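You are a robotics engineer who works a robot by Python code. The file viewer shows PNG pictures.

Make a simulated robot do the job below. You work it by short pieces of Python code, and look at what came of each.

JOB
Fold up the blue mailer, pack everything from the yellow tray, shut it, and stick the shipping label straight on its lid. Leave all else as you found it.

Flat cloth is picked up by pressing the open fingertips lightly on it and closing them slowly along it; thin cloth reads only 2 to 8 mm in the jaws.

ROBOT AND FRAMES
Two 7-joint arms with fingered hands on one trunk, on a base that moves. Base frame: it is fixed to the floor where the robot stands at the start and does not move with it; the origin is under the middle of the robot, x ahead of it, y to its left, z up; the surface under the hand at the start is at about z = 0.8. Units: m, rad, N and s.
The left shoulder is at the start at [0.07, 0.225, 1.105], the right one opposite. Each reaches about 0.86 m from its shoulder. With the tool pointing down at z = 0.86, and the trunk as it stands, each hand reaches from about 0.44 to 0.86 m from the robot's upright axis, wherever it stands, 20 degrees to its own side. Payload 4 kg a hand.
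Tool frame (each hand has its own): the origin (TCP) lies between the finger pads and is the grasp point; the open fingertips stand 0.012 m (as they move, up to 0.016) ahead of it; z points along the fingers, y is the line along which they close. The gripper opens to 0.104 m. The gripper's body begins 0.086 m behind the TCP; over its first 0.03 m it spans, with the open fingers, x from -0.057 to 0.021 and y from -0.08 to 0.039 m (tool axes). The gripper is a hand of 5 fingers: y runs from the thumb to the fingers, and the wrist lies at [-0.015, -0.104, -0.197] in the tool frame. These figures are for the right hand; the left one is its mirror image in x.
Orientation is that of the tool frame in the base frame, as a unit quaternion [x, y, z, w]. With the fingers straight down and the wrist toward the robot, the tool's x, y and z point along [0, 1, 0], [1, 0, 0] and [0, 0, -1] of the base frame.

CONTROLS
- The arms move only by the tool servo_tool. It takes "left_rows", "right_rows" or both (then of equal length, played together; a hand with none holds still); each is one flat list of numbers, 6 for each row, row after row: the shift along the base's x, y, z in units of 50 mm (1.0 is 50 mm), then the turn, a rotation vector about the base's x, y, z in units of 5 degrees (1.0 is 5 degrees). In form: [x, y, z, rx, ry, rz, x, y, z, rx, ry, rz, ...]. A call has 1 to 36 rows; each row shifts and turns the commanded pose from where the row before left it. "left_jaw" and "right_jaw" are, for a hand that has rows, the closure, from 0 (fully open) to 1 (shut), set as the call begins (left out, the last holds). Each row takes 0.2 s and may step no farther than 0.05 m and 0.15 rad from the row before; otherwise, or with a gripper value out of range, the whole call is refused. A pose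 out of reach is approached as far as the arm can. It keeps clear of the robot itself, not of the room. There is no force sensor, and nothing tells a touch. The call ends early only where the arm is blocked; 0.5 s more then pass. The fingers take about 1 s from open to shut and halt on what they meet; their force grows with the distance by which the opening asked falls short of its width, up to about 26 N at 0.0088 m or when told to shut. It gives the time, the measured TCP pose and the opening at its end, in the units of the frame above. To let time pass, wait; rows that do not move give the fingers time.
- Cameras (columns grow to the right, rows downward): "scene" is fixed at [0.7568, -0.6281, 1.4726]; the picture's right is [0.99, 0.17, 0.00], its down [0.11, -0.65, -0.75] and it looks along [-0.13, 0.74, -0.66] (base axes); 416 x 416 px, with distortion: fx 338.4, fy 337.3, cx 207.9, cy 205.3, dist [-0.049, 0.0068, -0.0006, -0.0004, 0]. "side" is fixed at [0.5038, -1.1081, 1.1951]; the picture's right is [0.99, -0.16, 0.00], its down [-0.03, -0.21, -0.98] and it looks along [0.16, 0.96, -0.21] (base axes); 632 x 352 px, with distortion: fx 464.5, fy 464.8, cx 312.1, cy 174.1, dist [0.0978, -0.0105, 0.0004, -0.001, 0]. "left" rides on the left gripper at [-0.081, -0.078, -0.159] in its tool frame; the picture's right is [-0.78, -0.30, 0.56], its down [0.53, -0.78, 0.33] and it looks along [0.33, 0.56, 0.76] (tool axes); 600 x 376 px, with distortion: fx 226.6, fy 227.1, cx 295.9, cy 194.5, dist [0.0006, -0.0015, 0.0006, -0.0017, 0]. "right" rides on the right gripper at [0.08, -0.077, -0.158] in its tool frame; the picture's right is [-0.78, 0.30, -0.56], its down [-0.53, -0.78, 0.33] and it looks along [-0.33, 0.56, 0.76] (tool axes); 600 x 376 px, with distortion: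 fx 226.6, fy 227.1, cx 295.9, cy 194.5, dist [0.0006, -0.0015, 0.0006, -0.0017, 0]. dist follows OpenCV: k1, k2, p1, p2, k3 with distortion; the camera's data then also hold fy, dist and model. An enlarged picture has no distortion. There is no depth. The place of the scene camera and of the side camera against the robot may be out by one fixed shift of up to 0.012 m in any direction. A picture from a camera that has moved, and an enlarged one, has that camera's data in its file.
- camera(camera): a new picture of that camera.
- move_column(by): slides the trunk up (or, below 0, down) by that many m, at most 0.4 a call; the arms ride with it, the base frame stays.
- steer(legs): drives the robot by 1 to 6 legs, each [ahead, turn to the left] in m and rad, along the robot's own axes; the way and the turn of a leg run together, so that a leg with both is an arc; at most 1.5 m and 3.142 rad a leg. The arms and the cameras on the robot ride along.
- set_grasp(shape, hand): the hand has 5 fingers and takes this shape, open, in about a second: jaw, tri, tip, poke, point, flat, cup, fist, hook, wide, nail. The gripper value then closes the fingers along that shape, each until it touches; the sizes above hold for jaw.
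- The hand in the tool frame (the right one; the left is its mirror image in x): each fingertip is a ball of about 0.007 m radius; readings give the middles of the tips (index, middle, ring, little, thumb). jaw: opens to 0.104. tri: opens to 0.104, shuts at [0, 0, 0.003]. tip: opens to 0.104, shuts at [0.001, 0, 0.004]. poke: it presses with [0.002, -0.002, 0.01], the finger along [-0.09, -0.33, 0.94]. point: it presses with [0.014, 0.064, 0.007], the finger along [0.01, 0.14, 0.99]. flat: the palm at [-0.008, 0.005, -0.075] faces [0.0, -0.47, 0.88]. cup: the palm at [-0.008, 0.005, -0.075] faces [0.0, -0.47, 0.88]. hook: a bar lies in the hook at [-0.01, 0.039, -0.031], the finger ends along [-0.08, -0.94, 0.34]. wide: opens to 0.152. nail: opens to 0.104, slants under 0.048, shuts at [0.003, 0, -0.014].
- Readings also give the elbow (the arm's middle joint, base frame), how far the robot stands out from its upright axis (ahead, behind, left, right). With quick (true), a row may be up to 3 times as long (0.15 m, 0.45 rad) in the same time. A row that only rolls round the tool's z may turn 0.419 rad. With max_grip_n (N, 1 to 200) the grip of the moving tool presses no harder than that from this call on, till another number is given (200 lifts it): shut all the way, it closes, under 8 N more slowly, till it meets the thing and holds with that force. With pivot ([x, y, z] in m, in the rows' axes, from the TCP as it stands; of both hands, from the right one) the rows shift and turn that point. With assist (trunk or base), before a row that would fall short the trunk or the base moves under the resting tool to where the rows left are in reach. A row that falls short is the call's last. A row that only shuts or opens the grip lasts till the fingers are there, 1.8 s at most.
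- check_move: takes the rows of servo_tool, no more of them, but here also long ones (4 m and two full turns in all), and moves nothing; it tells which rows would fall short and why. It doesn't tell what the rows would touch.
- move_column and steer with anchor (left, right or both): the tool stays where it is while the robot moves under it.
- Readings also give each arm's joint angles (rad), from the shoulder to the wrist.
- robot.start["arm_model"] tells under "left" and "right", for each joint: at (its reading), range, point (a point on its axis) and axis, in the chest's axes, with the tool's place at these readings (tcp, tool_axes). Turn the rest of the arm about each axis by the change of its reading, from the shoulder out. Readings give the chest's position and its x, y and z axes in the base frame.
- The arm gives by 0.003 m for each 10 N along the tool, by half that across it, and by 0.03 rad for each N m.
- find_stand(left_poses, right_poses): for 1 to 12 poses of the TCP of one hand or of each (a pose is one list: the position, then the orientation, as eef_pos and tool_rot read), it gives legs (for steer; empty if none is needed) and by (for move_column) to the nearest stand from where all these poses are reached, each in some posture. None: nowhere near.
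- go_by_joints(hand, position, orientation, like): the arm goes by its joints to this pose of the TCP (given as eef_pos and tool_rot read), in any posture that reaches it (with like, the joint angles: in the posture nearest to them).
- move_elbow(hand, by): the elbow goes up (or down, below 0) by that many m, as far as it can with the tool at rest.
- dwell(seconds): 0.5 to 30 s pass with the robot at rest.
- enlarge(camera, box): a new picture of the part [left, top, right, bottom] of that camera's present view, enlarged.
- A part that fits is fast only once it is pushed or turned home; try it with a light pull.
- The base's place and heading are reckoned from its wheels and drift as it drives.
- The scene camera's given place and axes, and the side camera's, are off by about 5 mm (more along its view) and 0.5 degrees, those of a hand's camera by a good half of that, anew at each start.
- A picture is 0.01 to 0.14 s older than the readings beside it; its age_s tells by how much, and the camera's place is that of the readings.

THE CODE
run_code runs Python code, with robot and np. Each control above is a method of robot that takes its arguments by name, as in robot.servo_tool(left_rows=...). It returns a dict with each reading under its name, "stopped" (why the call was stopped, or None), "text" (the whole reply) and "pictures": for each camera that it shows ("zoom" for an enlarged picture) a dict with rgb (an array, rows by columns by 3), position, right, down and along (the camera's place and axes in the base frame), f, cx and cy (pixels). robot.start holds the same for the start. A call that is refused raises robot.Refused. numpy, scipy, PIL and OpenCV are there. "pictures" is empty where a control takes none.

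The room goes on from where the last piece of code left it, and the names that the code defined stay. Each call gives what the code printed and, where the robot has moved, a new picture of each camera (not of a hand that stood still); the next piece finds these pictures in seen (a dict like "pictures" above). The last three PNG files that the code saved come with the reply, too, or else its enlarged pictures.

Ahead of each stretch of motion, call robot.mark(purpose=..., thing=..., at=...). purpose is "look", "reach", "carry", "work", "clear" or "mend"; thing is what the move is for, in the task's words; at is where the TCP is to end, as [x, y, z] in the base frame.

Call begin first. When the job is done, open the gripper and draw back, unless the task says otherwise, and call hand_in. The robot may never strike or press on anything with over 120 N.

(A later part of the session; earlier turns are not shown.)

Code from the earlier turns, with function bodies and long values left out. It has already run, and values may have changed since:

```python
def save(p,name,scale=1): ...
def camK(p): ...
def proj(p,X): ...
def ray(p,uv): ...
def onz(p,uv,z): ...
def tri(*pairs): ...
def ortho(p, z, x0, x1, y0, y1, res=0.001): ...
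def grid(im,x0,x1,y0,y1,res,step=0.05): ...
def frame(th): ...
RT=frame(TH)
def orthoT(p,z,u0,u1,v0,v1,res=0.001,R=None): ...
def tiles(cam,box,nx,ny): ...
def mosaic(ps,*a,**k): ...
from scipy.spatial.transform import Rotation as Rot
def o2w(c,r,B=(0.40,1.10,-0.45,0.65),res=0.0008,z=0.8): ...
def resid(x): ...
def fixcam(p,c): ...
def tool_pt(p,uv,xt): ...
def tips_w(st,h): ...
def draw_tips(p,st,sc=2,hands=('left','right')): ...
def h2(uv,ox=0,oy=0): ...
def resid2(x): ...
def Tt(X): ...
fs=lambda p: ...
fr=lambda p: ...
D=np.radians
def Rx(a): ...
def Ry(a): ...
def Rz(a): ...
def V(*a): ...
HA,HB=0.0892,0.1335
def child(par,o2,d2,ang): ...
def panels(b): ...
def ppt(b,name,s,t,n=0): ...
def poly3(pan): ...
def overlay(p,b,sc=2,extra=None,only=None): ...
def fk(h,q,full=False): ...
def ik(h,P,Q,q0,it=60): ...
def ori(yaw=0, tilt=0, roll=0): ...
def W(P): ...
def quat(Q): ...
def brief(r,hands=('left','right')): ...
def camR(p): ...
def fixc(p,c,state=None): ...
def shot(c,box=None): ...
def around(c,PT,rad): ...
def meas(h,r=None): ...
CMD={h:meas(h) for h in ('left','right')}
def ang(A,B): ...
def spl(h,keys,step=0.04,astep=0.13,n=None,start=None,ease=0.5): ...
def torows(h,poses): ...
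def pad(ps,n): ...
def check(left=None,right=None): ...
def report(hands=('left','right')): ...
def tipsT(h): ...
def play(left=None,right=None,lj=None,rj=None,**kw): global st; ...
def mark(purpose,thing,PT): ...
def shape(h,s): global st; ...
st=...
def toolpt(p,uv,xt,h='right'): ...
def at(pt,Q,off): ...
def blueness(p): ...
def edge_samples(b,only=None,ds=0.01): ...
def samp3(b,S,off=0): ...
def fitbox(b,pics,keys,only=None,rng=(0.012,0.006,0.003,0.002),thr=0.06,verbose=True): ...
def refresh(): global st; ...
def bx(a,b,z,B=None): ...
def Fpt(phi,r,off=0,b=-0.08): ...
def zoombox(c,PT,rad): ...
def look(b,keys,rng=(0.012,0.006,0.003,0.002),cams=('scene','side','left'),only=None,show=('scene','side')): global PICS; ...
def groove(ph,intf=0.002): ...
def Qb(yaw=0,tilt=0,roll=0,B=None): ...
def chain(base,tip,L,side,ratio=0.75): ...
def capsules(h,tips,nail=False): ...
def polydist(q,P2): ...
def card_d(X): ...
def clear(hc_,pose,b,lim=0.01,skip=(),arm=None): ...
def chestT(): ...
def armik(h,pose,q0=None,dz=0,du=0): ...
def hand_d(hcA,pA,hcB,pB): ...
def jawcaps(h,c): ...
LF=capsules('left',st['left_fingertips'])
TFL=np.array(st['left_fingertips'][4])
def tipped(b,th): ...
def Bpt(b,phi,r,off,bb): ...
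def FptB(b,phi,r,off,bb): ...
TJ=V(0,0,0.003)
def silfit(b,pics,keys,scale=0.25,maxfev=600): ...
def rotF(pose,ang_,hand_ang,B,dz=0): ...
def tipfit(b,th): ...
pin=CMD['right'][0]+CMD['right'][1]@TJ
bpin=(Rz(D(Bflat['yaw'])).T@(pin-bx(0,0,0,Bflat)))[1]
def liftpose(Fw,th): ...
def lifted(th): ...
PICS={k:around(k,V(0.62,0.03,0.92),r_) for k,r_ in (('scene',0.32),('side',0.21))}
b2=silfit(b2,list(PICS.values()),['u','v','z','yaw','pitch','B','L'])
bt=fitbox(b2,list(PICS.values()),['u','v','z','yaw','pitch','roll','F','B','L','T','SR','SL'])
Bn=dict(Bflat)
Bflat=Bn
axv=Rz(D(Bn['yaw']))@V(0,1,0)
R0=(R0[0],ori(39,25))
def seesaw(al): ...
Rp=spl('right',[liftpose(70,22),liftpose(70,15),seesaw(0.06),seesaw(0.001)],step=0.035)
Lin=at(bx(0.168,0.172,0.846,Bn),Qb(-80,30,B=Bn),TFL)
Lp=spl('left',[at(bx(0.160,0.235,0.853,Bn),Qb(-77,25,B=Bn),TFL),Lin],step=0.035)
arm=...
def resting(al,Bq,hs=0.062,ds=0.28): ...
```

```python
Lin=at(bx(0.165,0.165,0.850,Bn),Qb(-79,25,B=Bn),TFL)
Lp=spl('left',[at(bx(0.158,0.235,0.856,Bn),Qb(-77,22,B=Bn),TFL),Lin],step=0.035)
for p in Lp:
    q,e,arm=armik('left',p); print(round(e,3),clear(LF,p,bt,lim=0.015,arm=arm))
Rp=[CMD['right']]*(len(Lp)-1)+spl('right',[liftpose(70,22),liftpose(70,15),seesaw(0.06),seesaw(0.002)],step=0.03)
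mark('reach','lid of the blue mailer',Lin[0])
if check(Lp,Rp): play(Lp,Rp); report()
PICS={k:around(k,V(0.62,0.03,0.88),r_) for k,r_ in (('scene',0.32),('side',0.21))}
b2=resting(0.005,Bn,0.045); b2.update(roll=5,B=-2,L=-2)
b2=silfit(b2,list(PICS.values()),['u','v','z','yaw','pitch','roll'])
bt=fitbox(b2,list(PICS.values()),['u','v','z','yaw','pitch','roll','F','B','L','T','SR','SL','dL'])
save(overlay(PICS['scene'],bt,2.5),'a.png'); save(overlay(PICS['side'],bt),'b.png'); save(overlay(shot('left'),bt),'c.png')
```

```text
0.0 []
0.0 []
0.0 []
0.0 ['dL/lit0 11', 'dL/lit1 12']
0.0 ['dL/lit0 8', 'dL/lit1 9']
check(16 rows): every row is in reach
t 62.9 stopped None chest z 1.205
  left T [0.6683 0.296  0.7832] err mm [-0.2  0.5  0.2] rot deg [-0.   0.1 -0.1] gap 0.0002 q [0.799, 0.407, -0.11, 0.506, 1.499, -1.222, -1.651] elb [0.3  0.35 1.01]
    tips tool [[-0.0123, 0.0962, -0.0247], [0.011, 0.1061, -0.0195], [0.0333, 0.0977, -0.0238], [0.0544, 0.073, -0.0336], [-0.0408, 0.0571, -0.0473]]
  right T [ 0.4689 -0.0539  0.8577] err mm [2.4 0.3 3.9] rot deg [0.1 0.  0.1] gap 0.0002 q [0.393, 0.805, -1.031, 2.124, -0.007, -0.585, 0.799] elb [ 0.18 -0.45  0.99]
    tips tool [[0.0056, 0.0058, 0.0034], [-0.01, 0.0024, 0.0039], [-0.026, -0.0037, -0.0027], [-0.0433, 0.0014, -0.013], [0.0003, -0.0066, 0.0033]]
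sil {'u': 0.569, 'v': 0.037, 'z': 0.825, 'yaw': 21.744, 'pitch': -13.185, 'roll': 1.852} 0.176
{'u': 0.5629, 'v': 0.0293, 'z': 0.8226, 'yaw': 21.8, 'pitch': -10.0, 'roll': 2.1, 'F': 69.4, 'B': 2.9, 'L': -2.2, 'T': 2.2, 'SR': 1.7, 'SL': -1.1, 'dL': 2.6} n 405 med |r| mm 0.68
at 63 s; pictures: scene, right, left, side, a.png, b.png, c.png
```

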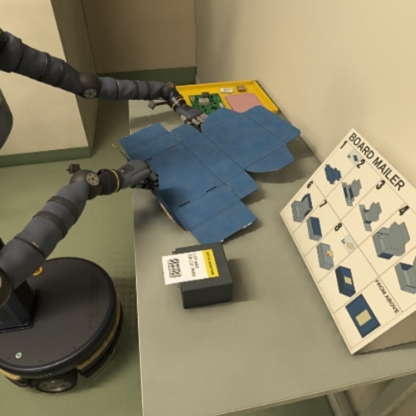

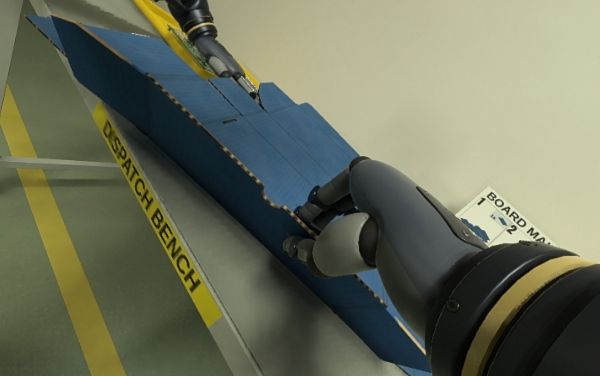

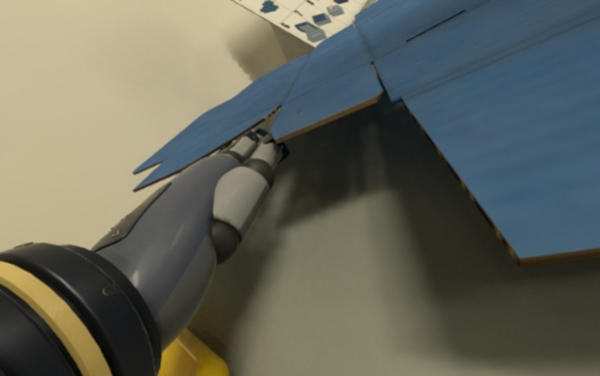

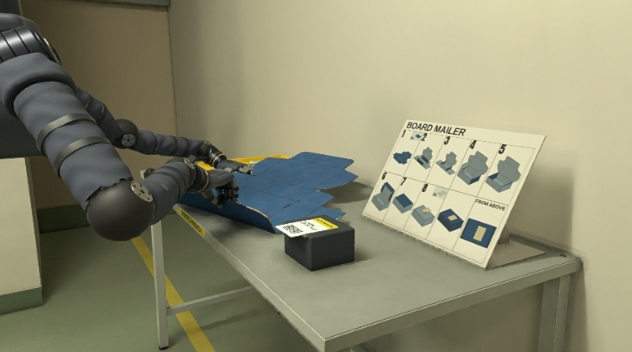

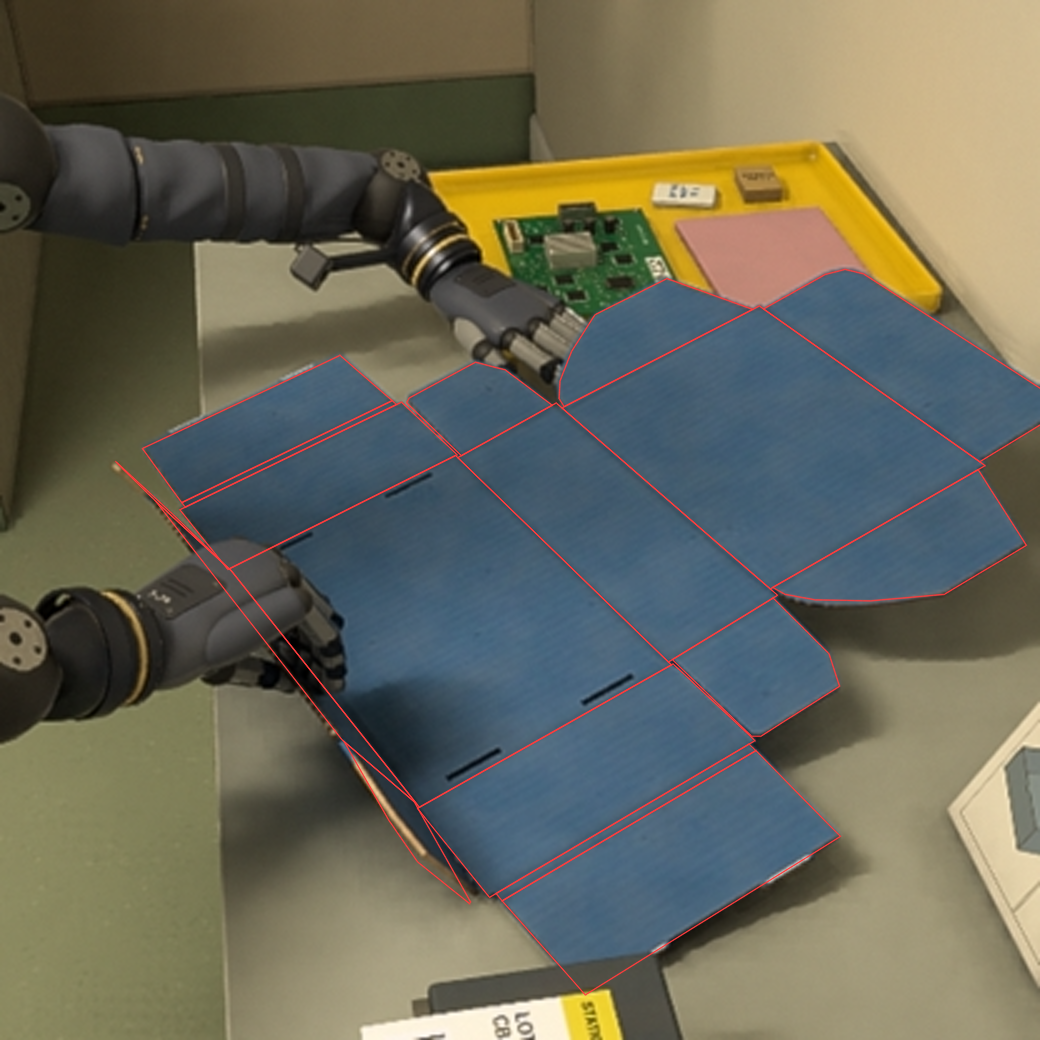

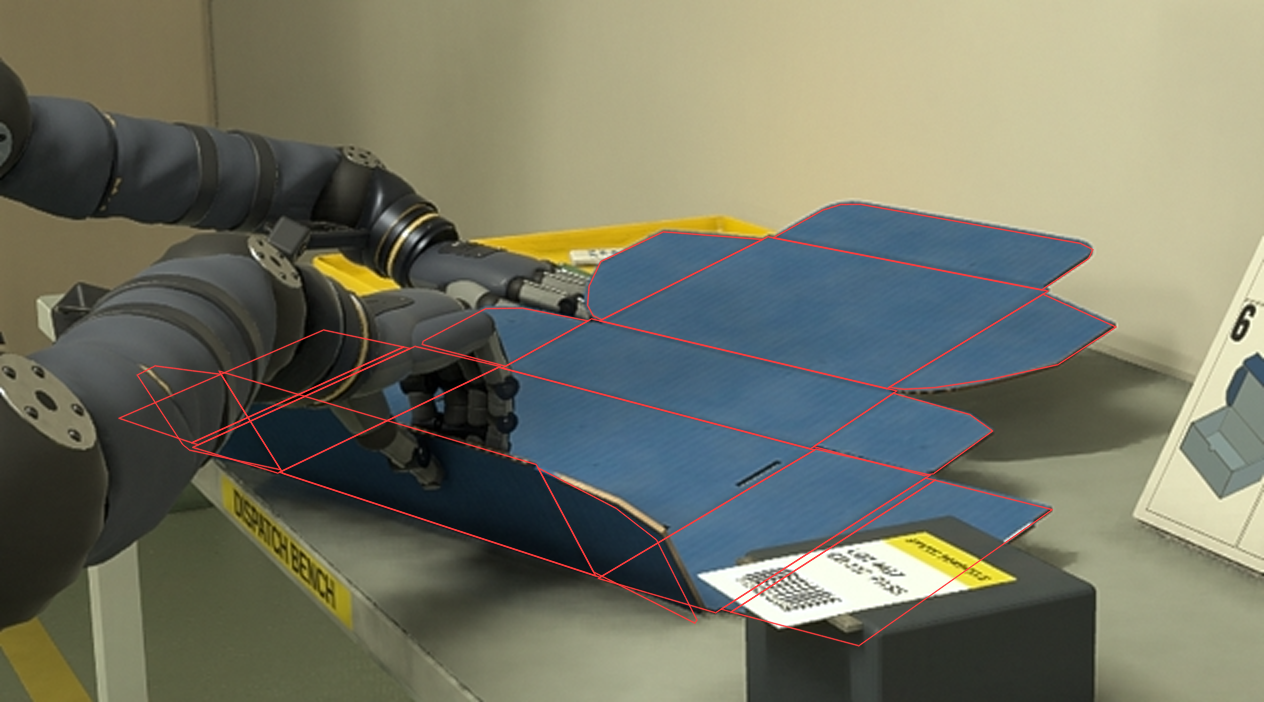

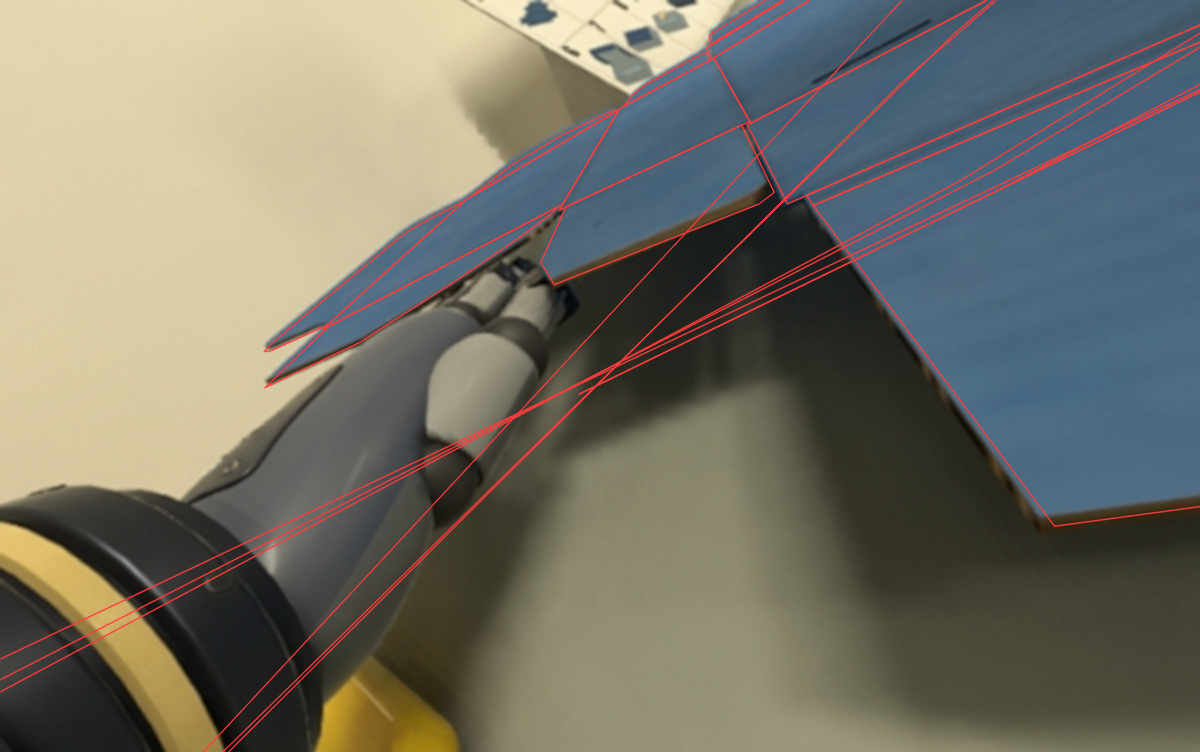

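```python
def anchor_column(by):
    global st
    r=robot.move_column(by=by,anchor='both'); st={**st,**r}; print('column',r['stopped'],r['chest position'])
def sync(h):
    r=robot.check_move(**{h+'_rows':[0,0,0,0,0,0]}); k=[k for k in r if 'fingertips' in k][0]; a=np.array(r[k])@RT
    d=(a-(CMD[h][0]+np.array(st[h+'_fingertips'])@CMD[h][1].T)).mean(0); print('cmd offset',h,np.round(d*1000,1))
    if np.linalg.norm(d)>0.0015: CMD[h]=(CMD[h][0]+d,CMD[h][1])
Bn.update(u=0.564,v=0.030,yaw=21.8)
hold=at(bx(-0.038,0.03,0.7985,Bn),Qb(0,0,B=Bn),TJ)
mark('reach','floor of the blue mailer',hold[0])
p0=CMD['right']
play(right=[p0,(p0[0]+V(0,0,0.003),p0[1])],rj=0.55)
Rp=spl('right',[at(bx(-0.105,-0.03,0.89,Bn),Qb(12,18,B=Bn),TJ),at(bx(-0.07,0.0,0.905,Bn),Qb(6,8,B=Bn),TJ)],step=0.035)
if check(right=Rp): play(right=Rp)
Rp=spl('right',[at(bx(-0.042,0.025,0.885,Bn),Qb(0,0,B=Bn),TJ),at(bx(-0.040,0.03,0.835,Bn),Qb(0,0,B=Bn),TJ)],step=0.025)
Rp+=spl('right',[hold],n=4,start=Rp[-1])
if check(right=Rp): play(right=Rp,rj=1.0)
anchor_column(-0.045); report(); sync('left'); sync('right')
b2=dict(Bn); b2.update(B=20,L=5,dL=8,eFR=-4,eFL=-4)
PICS={k:around(k,V(0.62,0.03,0.88),r_) for k,r_ in (('scene',0.32),('side',0.21))}
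b2=silfit(b2,list(PICS.values()),['u','v','yaw','B','L'])
box=look(b2,['u','v','yaw','F','B','L','dL','eBL','eFR','eFL'],cams=('scene','side','left'),show=('scene','side','left'))
```

```text
check(4 rows): every row is in reach
check(9 rows): every row is in reach
column None [-0.0019, -0.0005, 1.1624]
t 70.0 stopped None chest z 1.1624
  left T [0.6666 0.2963 0.7857] err mm [-1.9  0.8  2.7] rot deg [-0.1  0.1 -0.1] gap 0.0959 q [0.747, 0.463, -0.15, 0.74, 1.515, -1.236, -1.459] elb [0.29 0.37 0.96]
    tips tool [[-0.011, 0.0961, -0.0255], [0.0106, 0.1028, -0.0148], [0.0332, 0.0986, -0.0234], [0.0543, 0.0737, -0.0335], [-0.0407, 0.0571, -0.0475]]
  right T [0.5163 0.043  0.8131] err mm [-1.3 -0.7 11.6] rot deg [ 0.  -0.3  0. ] gap 0.0007 q [0.815, 0.258, -1.155, 1.74, 0.379, -1.377, 0.84] elb [ 0.31 -0.29  0.95]
    tips tool [[0.0061, -0.0072, -0.0004], [-0.0113, -0.0055, 0.0005], [-0.0268, -0.0028, -0.0003], [-0.0426, 0.0017, -0.0125], [-0.0007, -0.0197, 0.0018]]
cmd offset left [-0.2  1.4  0.8]
cmd offset right [ 1.1 -0.3  1.3]
sil {'u': 0.608, 'v': 0.064, 'yaw': 16.557, 'B': 40.535, 'L': -26.561} 0.243
{'u': 0.6009, 'v': 0.062, 'yaw': 15.7, 'F': 85.7, 'B': 40.2, 'L': -26.2, 'dL': 0.4, 'eBL': 34.3, 'eFR': 0.7, 'eFL': -4.0} n 334 med |r| mm 1.06
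at 70 s; pictures: scene, right, left, side, a.png, b.png, c.png
```

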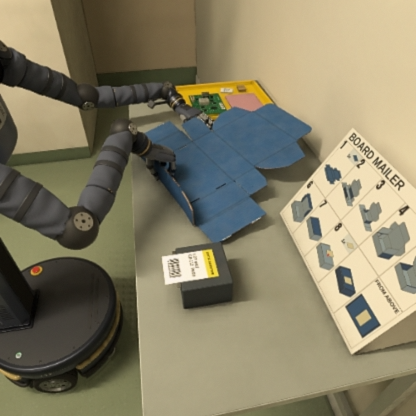

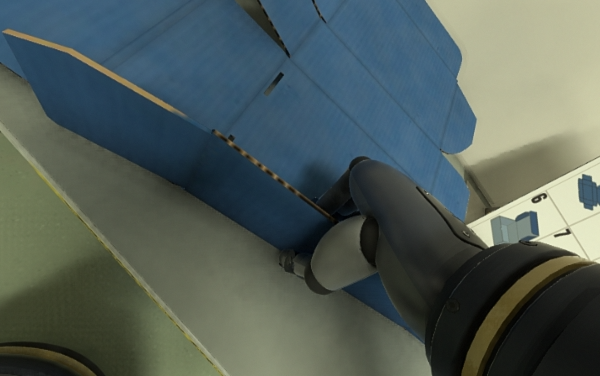

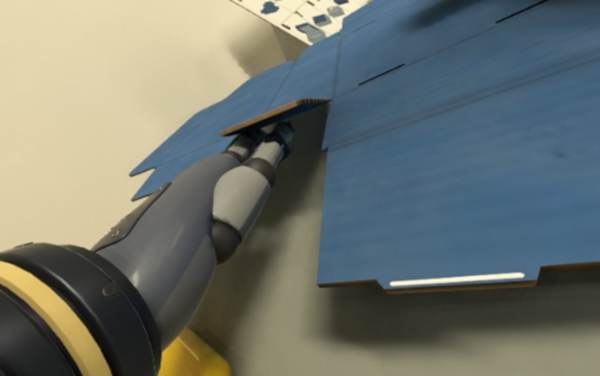

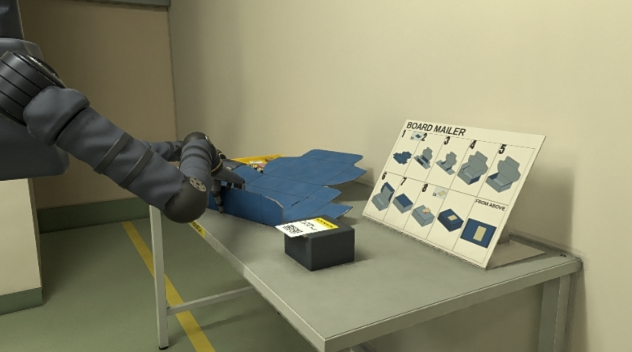

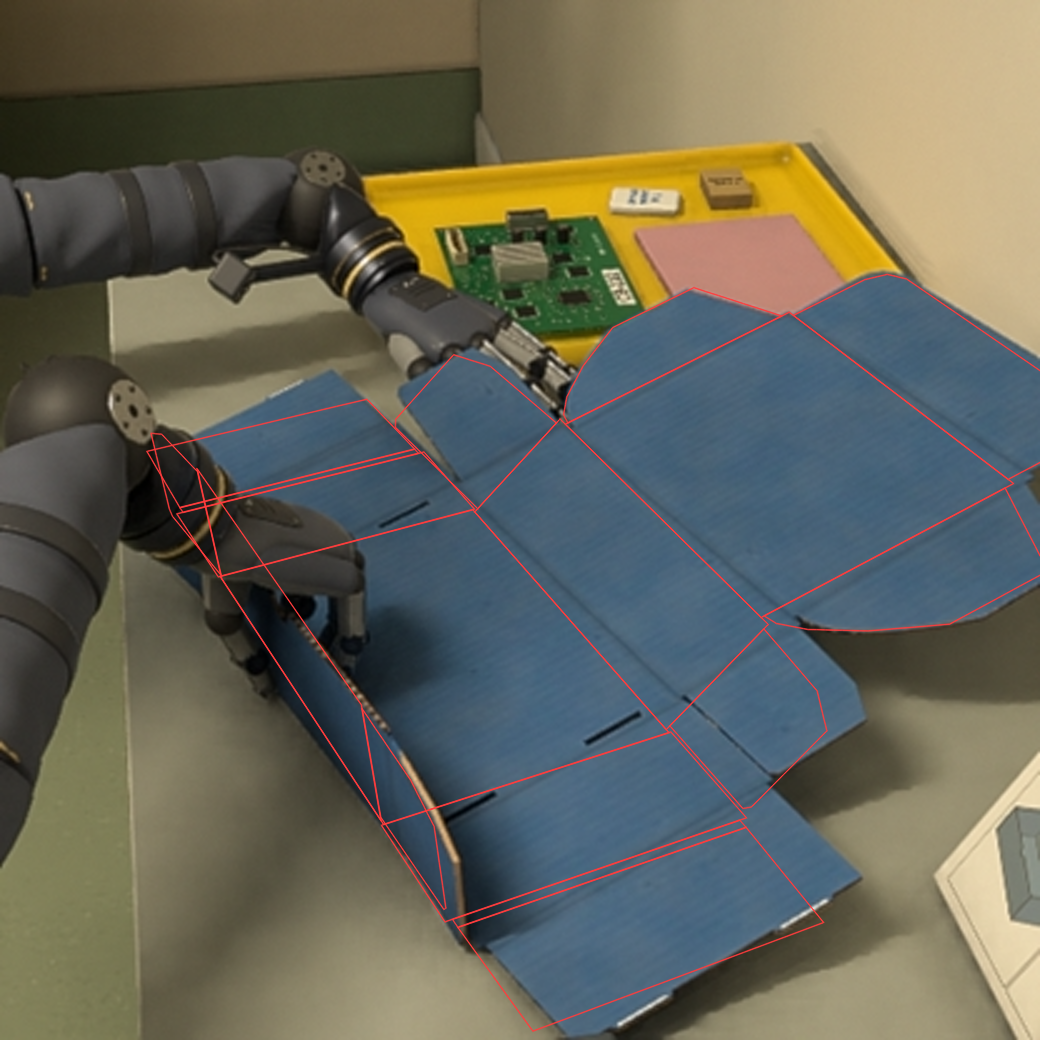

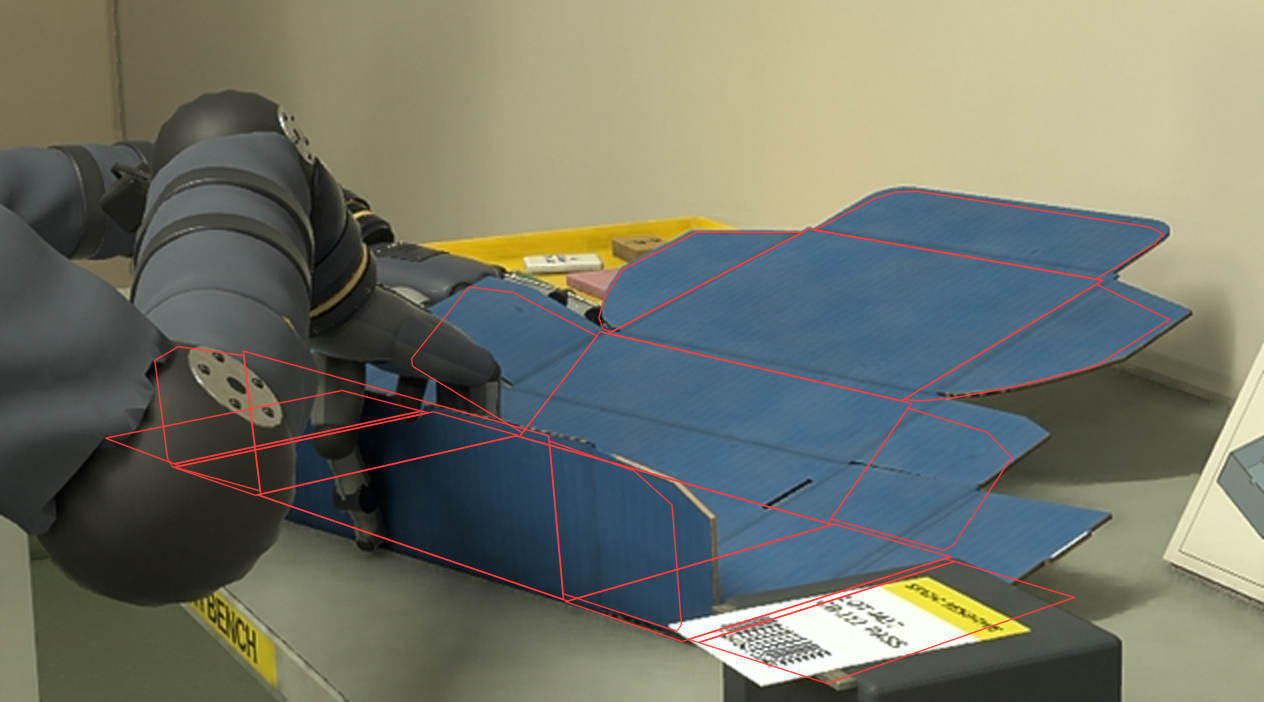

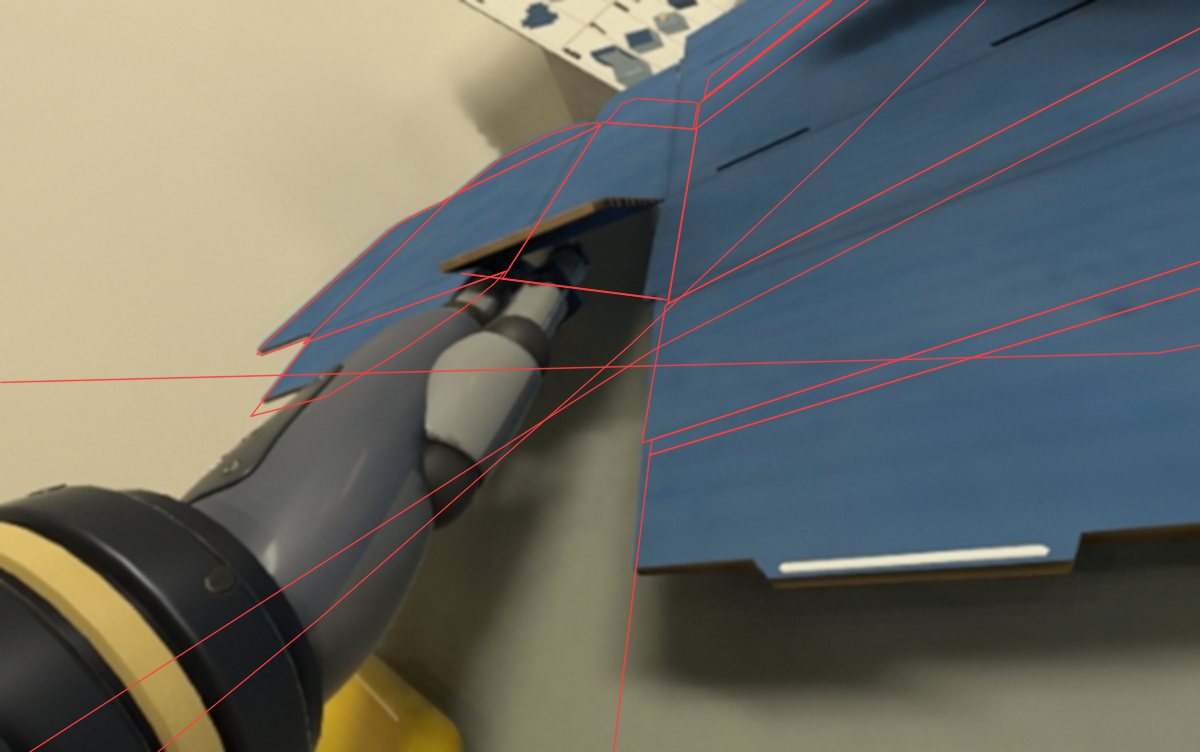

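```python
b2=dict(box); b2.update(u=0.595,v=0.05,z=0.818,yaw=20,pitch=-10,roll=2,B=2,L=0,eBL=25,F=95,dL=0)
pp=[PICS['scene'],PICS['side']]
b2=silfit(b2,pp,['u','v','z','yaw','pitch','roll'])
bt=fitbox(b2,list(PICS.values()),['u','v','z','yaw','pitch','roll','F','B','L','T','SR','SL','dL','eBL','eFR','eFL'])
save(overlay(PICS['scene'],bt,2.5),'a.png'); save(overlay(PICS['side'],bt),'b.png'); save(around('scene',tipsT('left')[0],0.11),'c.png',2.5)
print(clear(LF,meas('left'),bt,lim=0.01)); print(tipsT('right'))
Rb=Rz(D(bt['yaw'])); print((tipsT('right')-bx(0,0,0,bt))@Rb); print((tipsT('left')-bx(0,0,0,bt))@Rb); print((poly3(panels(bt)['floor'])-bx(0,0,0,bt))@Rb)
```

```text
sil {'u': 0.599, 'v': 0.048, 'z': 0.819, 'yaw': 18.908, 'pitch': -11.492, 'roll': -0.809} 0.135
{'u': 0.5978, 'v': 0.0371, 'z': 0.8196, 'yaw': 19.3, 'pitch': -11.7, 'roll': -0.1, 'F': 99.0, 'B': 3.7, 'L': -2.8, 'T': 1.6, 'SR': 2.5, 'SL': 1.7, 'dL': 0.9, 'eBL': 21.9, 'eFR': -5.5, 'eFL': -3.8} n 599 med |r| mm 0.64
['B/idx2 8', 'eBL/idx0 -3', 'eBL/idx1 -2', 'dL/mid2 1', 'dL/mid1 1']
[[0.50735948 0.0460146  0.81344946]
 [0.5154101  0.03049312 0.81259437]
 [0.52367323 0.01710713 0.81344061]
 [0.53365437 0.00411123 0.82569677]
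 [0.49829514 0.03505572 0.81119768]]
[[-0.08241309  0.03832558  0.81344946]
 [-0.07995474  0.02101415  0.81259437]
 [-0.0765889   0.00564747  0.81344061]
 [-0.0714728  -0.00991987  0.82569677]
 [-0.09459423  0.03098533  0.81119768]]
[[0.15932211 0.1452698  0.84953037]
 [0.18287829 0.14043277 0.84262752]
 [0.20289436 0.15332407 0.84858834]
 [0.21657059 0.1845987  0.84714307]
 [0.11936256 0.18102239 0.85300565]]
[[-0.08735879 -0.13353199  0.80179616]
 [ 0.08735879 -0.13346759  0.83785612]
 [ 0.08735879  0.13353199  0.83737926]
 [-0.08735879  0.13346759  0.8013193 ]]
at 70 s; pictures: a.png, b.png, c.png
```

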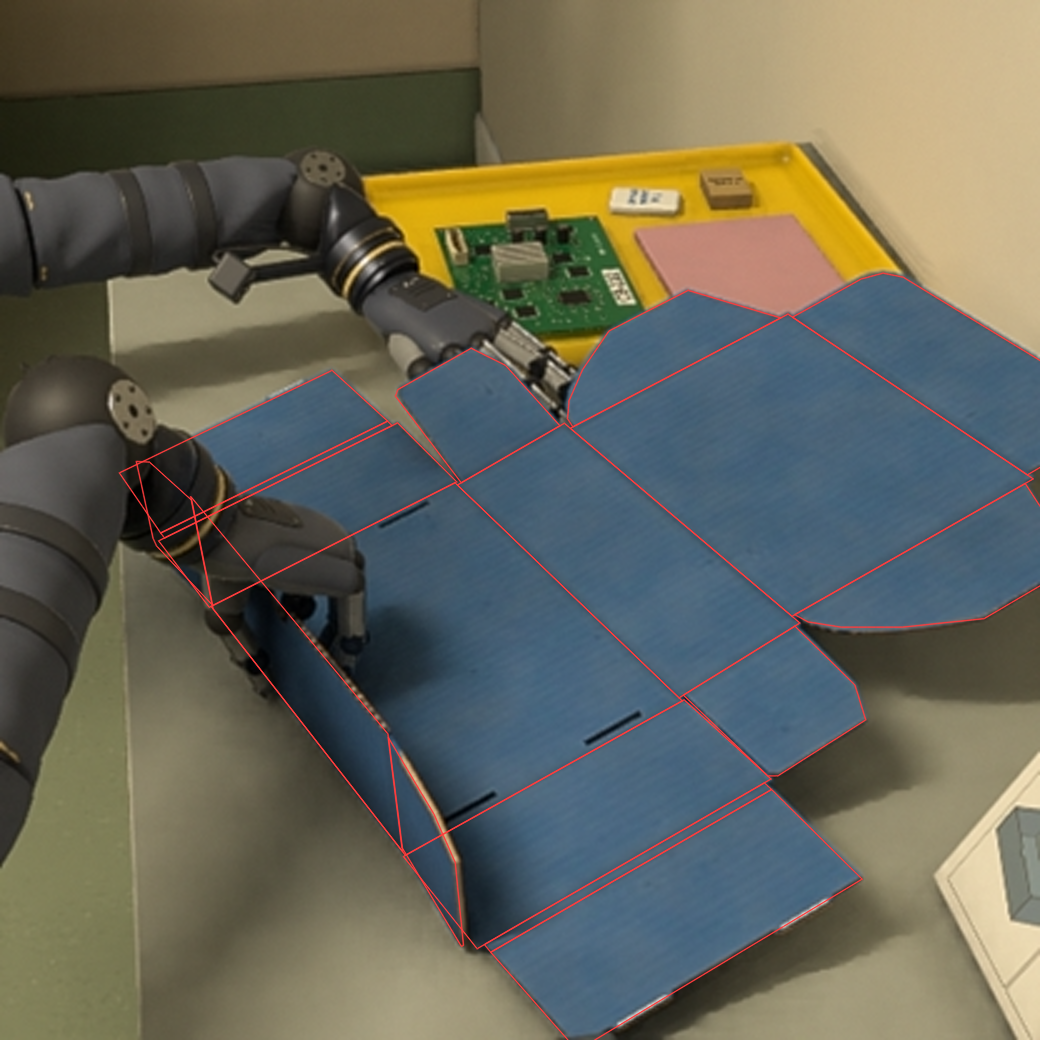

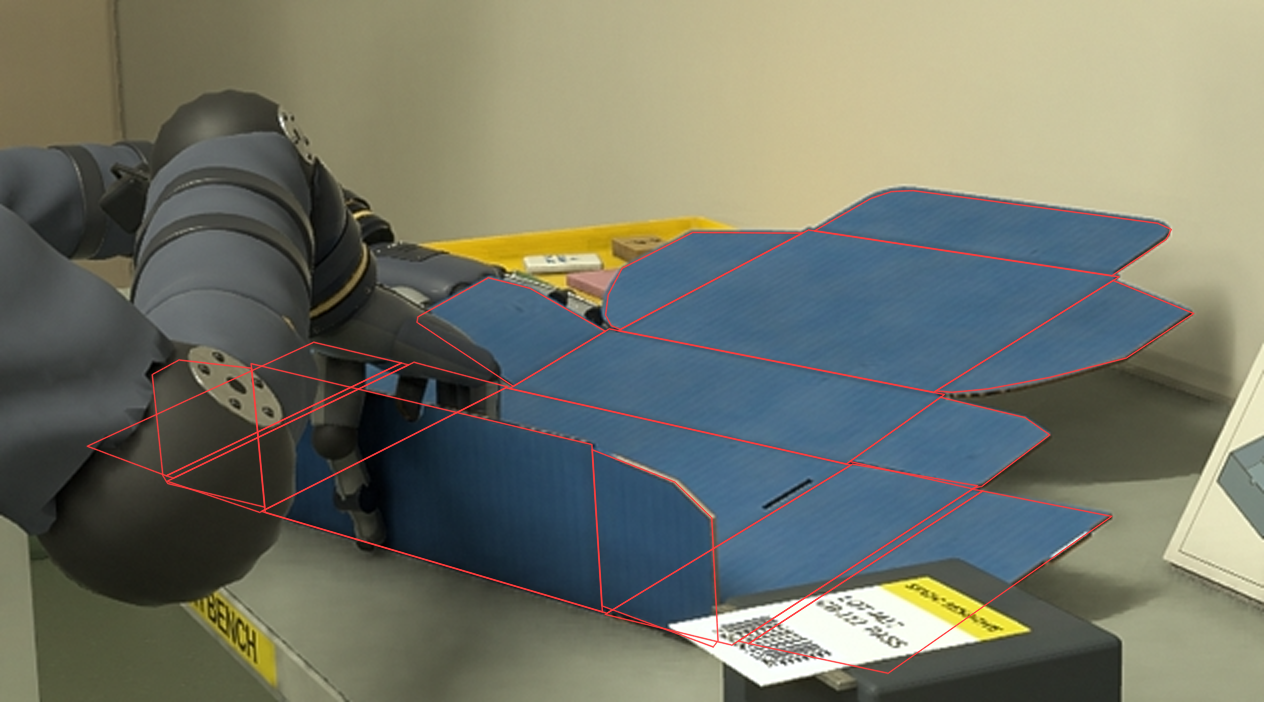

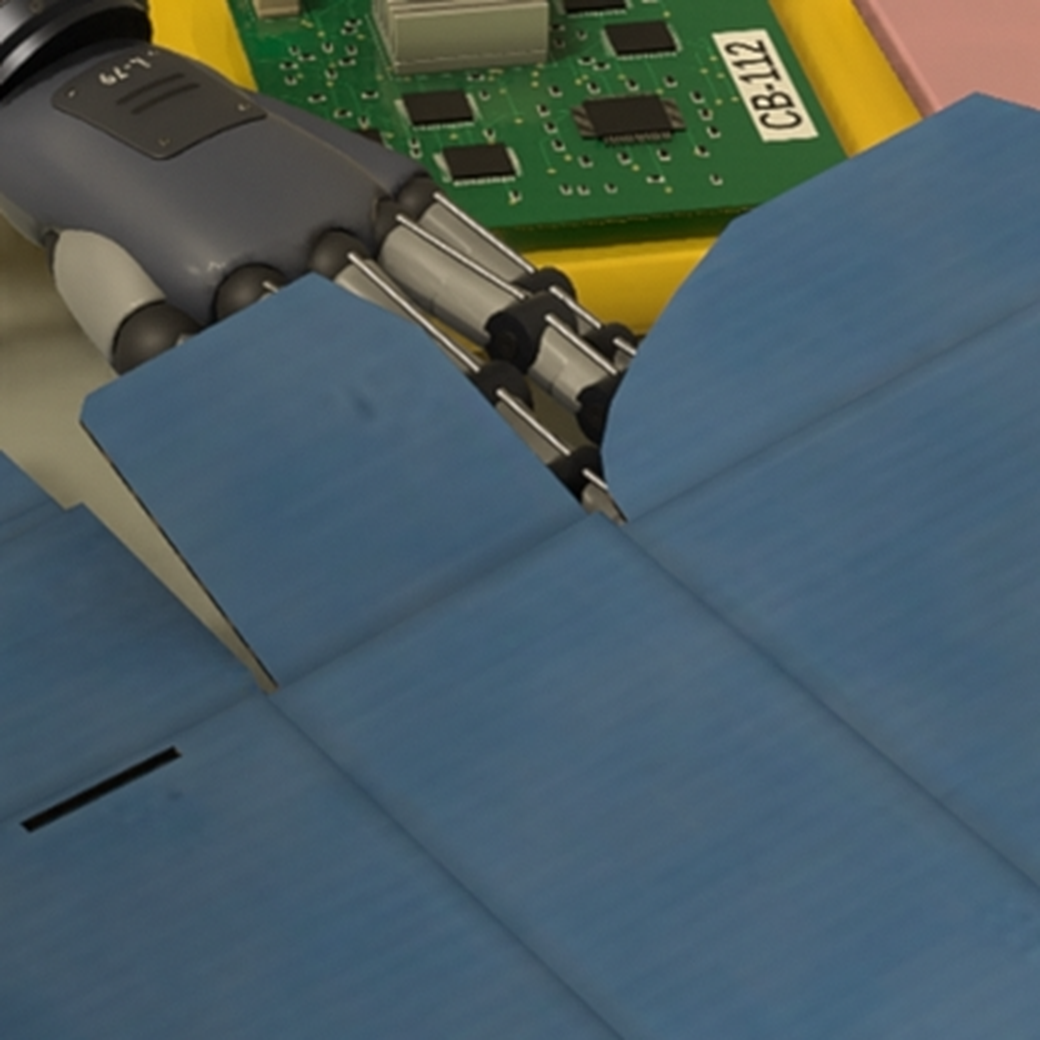

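```python
Rb=Rz(D(bt['yaw'])); sh=Rb@V(-0.036,-0.003,0)
bq=dict(bt); bq.update(u=bt['u']+sh[0],v=bt['v']+sh[1],eBL=5)
Bn=dict(box); Bn.update(u=bq['u']+0.0018,v=bq['v']+0.0006,yaw=bt['yaw'],F=100,B=0,L=0,dL=0,eBL=0,eFR=-5,eFL=-5)
Ldeep=at(bx(0.182,0.105,0.848,Bn),Qb(-80,31,B=Bn),TFL)
Lp=spl('left',[at(bx(0.172,0.160,0.849,Bn),Qb(-78,29,B=Bn),TFL),Ldeep],n=8)
for p in Lp[3:]:
    q,e,arm=armik('left',p); print(round(e,3),clear(LF,p,bq,lim=0.015,arm=arm))
check(Lp)
RH=jawcaps('right',0.52); hold=at(bx(-0.0675,0.03,0.810,Bn),Qb(0,0,B=Bn),TJ)
for Fa in (90,100,110): print(Fa,clear(RH,hold,{**Bn,'F':Fa},skip=('floor','table')))
for p,l in ((130,0),(140,-10),(145,-20),(145,-30)): print(p,l,clear(RH,hold,{**Bn,'B':p,'L':l},skip=('floor','table','F')))
```

```text
0.008 ['eBL/th2 9', 'eBL/th1 15', 'L/idx1 4', 'L/idx2 5', 'dL/idx0 -7', 'dL/idx1 -5', 'tray/ring 5']
0.016 ['B/th2 10', 'eBL/th2 11', 'L/idx1 1', 'L/mid1 4', 'dL/idx0 -7', 'dL/mid0 -5', 'tray/ring 7']
0.02 ['B/th2 10', 'eBL/th2 13', 'L/idx0 -2', 'L/idx1 -2', 'dL/idx0 -6', 'dL/mid0 -4', 'tray/ring 10']
0.023 ['B/th2 11', 'L/idx0 -5', 'L/idx1 -3', 'dL/palm -7', 'dL/idx0 -7', 'tray/wrist 14']
0.026 ['B/th2 11', 'B/th1 15', 'L/idx0 -5', 'L/idx1 -3', 'dL/palm -7', 'dL/idx0 -6', 'tray/wrist 12']
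check(8 rows): left hand would fall short: row 4, 5, 6, 7, 8 (row 4: the arm is stretched; short by 0.006 m and 0.0 rad; the last pose is in reach with the trunk moved by -0.05 m; with assist the robot looks for a place from which the rows are in reach)
90 ['F/th0 -2', 'F/th2 2']
100 ['F/th2 4']
110 ['F/th2 5', 'F/palm 8']
130 0 []
140 -10 ['L/mid0 10', 'T/wrist 7']
145 -20 ['L/mid0 9']
145 -30 []
at 70 s; pictures: scene, side
```

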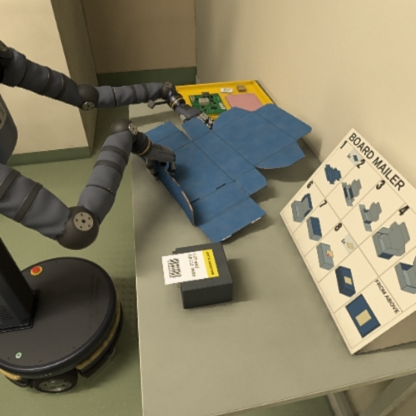

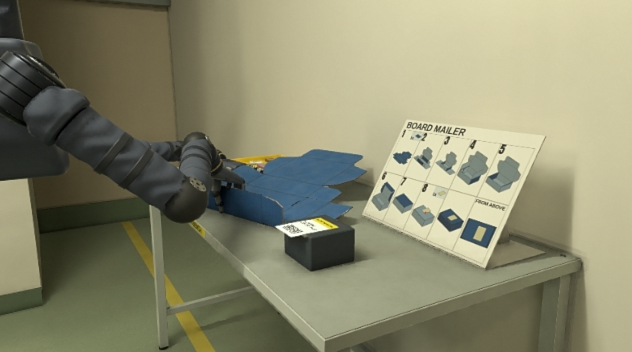

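```python
mark('mend','blue mailer',Ldeep[0])
r=robot.steer(legs=[[0.05,0]],anchor='both'); st={**st,**r}; print(r['stopped'],r['robot x, y, heading']); sync('left'); sync('right'); report()
pm,Qm=meas('right'); Q0=CMD['right'][1]
Rp=[(pm+V(0,0,-0.004),Q0),(pm+V(0,0,0.0005),Q0)]; Rp+=spl('right',[(pm+sh+V(0,0,0.0005),Q0)],n=7,start=Rp[-1])
Lp=[CMD['left']]+spl('left',[at(bx(0.172,0.160,0.848,Bn),Qb(-78,29,B=Bn),TFL),Ldeep],n=8)
if check(Lp,Rp): play(Lp,Rp); report()
PICS={k:around(k,V(0.62,0.03,0.88),r_) for k,r_ in (('scene',0.32),('side',0.21))}; PICS['left']=shot('left')
b2=silfit(bq,[PICS['scene'],PICS['side']],['u','v','z','yaw','pitch','roll'])
bt=fitbox(b2,list(PICS.values()),['u','v','z','yaw','pitch','roll','F','B','L','T','SR','SL','dL','eBL','eFR','eFL'])
save(overlay(PICS['scene'],bt,2.5),'a.png'); save(overlay(PICS['side'],bt),'b.png'); save(draw_tips(around('side',tipsT('right')[4],0.06),st),'c.png')
Rb=Rz(D(bt['yaw'])); print((tipsT('right')-bx(0,0,0,bt))@Rb); print((tipsT('left')-bx(0,0,0,bt))@Rb); print((poly3(panels(bt)['floor'])-bx(0,0,0,bt))@Rb)
```

```text
None [0.0487, 0.0172, 0.368]
cmd offset left [-0.7 -0.7 -0.1]
cmd offset right [-0.8  1.   8.2]
t 71.9 stopped None chest z 1.1624
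  left T [0.6661 0.2959 0.7853] err mm [-2.2 -1.   1.5] rot deg [-0. -0.  0.] gap 0.0959 q [0.517, 0.529, -0.096, 1.08, 1.532, -1.222, -1.319] elb [0.28 0.39 0.92]
    tips tool [[-0.0117, 0.095, -0.0228], [0.0114, 0.1029, -0.0157], [0.0332, 0.0986, -0.0234], [0.0536, 0.0724, -0.0336], [-0.0402, 0.0567, -0.0465]]
  right T [0.5161 0.0434 0.8127] err mm [-1.7 -1.   1.6] rot deg [ 0.2 -0.3 -0.1] gap 0.0 q [0.747, 0.283, -1.183, 1.902, 0.307, -1.473, 0.911] elb [ 0.34 -0.3   0.93]
    tips tool [[0.0049, -0.007, 0.0005], [-0.0098, -0.0058, 0.0], [-0.0268, -0.0028, -0.0003], [-0.0418, 0.0019, -0.0123], [-0.0004, -0.019, 0.0024]]
check(9 rows): every row is in reach
t 74.3 stopped None chest z 1.1608
  left T [0.7271 0.2228 0.7781] err mm [ 0.  -0.9  0.1] rot deg [ 0.1  0.4 -0.1] gap 0.0 q [0.763, 0.344, -0.14, 0.682, 1.545, -1.227, -1.553] elb [0.35 0.33 0.95]
    tips tool [[-0.0126, 0.0972, -0.0245], [0.0114, 0.1029, -0.0157], [0.0332, 0.0986, -0.0234], [0.0536, 0.0724, -0.0336], [-0.0402, 0.0567, -0.0465]]
  right T [0.4848 0.0275 0.8141] err mm [ 1.6 -1.2  0.9] rot deg [ 0.3 -0.6 -0.3] gap 0.0 q [0.693, 0.34, -1.196, 2.044, 0.258, -1.536, 0.951] elb [ 0.32 -0.32  0.92]
    tips tool [[0.0064, -0.0024, 0.0011], [-0.0098, -0.0058, 0.0], [-0.027, -0.0008, 0.0006], [-0.0418, 0.0019, -0.0123], [0.0017, -0.0162, 0.0023]]
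sil {'u': 0.574, 'v': 0.03, 'z': 0.816, 'yaw': 3.698, 'pitch': -10.874, 'roll': 0.617} 0.155
{'u': 0.5665, 'v': 0.0039, 'z': 0.819, 'yaw': 5.6, 'pitch': -12.1, 'roll': -0.2, 'F': 95.6, 'B': 0.8, 'L': -1.1, 'T': 0.7, 'SR': 0.7, 'SL': 0.5, 'dL': 3.6, 'eBL': 9.0, 'eFR': -5.8, 'eFL': 6.5} n 537 med |r| mm 0.65
[[-0.08314078  0.03697973  0.81297739]
 [-0.08199582  0.02046242  0.81401541]
 [-0.07247798  0.00528677  0.81345821]
 [-0.06598764 -0.00827065  0.82637378]
 [-0.09511534  0.02869254  0.81159813]]
[[0.19853965 0.13228086 0.84891678]
 [0.22426825 0.13330144 0.84412847]
 [0.24119145 0.14905551 0.84842197]
 [0.24871268 0.18263465 0.84367721]
 [0.15475915 0.1633711  0.84728138]]
[[-0.08720959 -0.13356705  0.80076624]
 [ 0.08720959 -0.1334312   0.8382428 ]
 [ 0.08720959  0.13356705  0.83727496]
 [-0.08720959  0.1334312   0.7997984 ]]
at 74 s; pictures: scene, right, left, side, a.png, b.png, c.png
```

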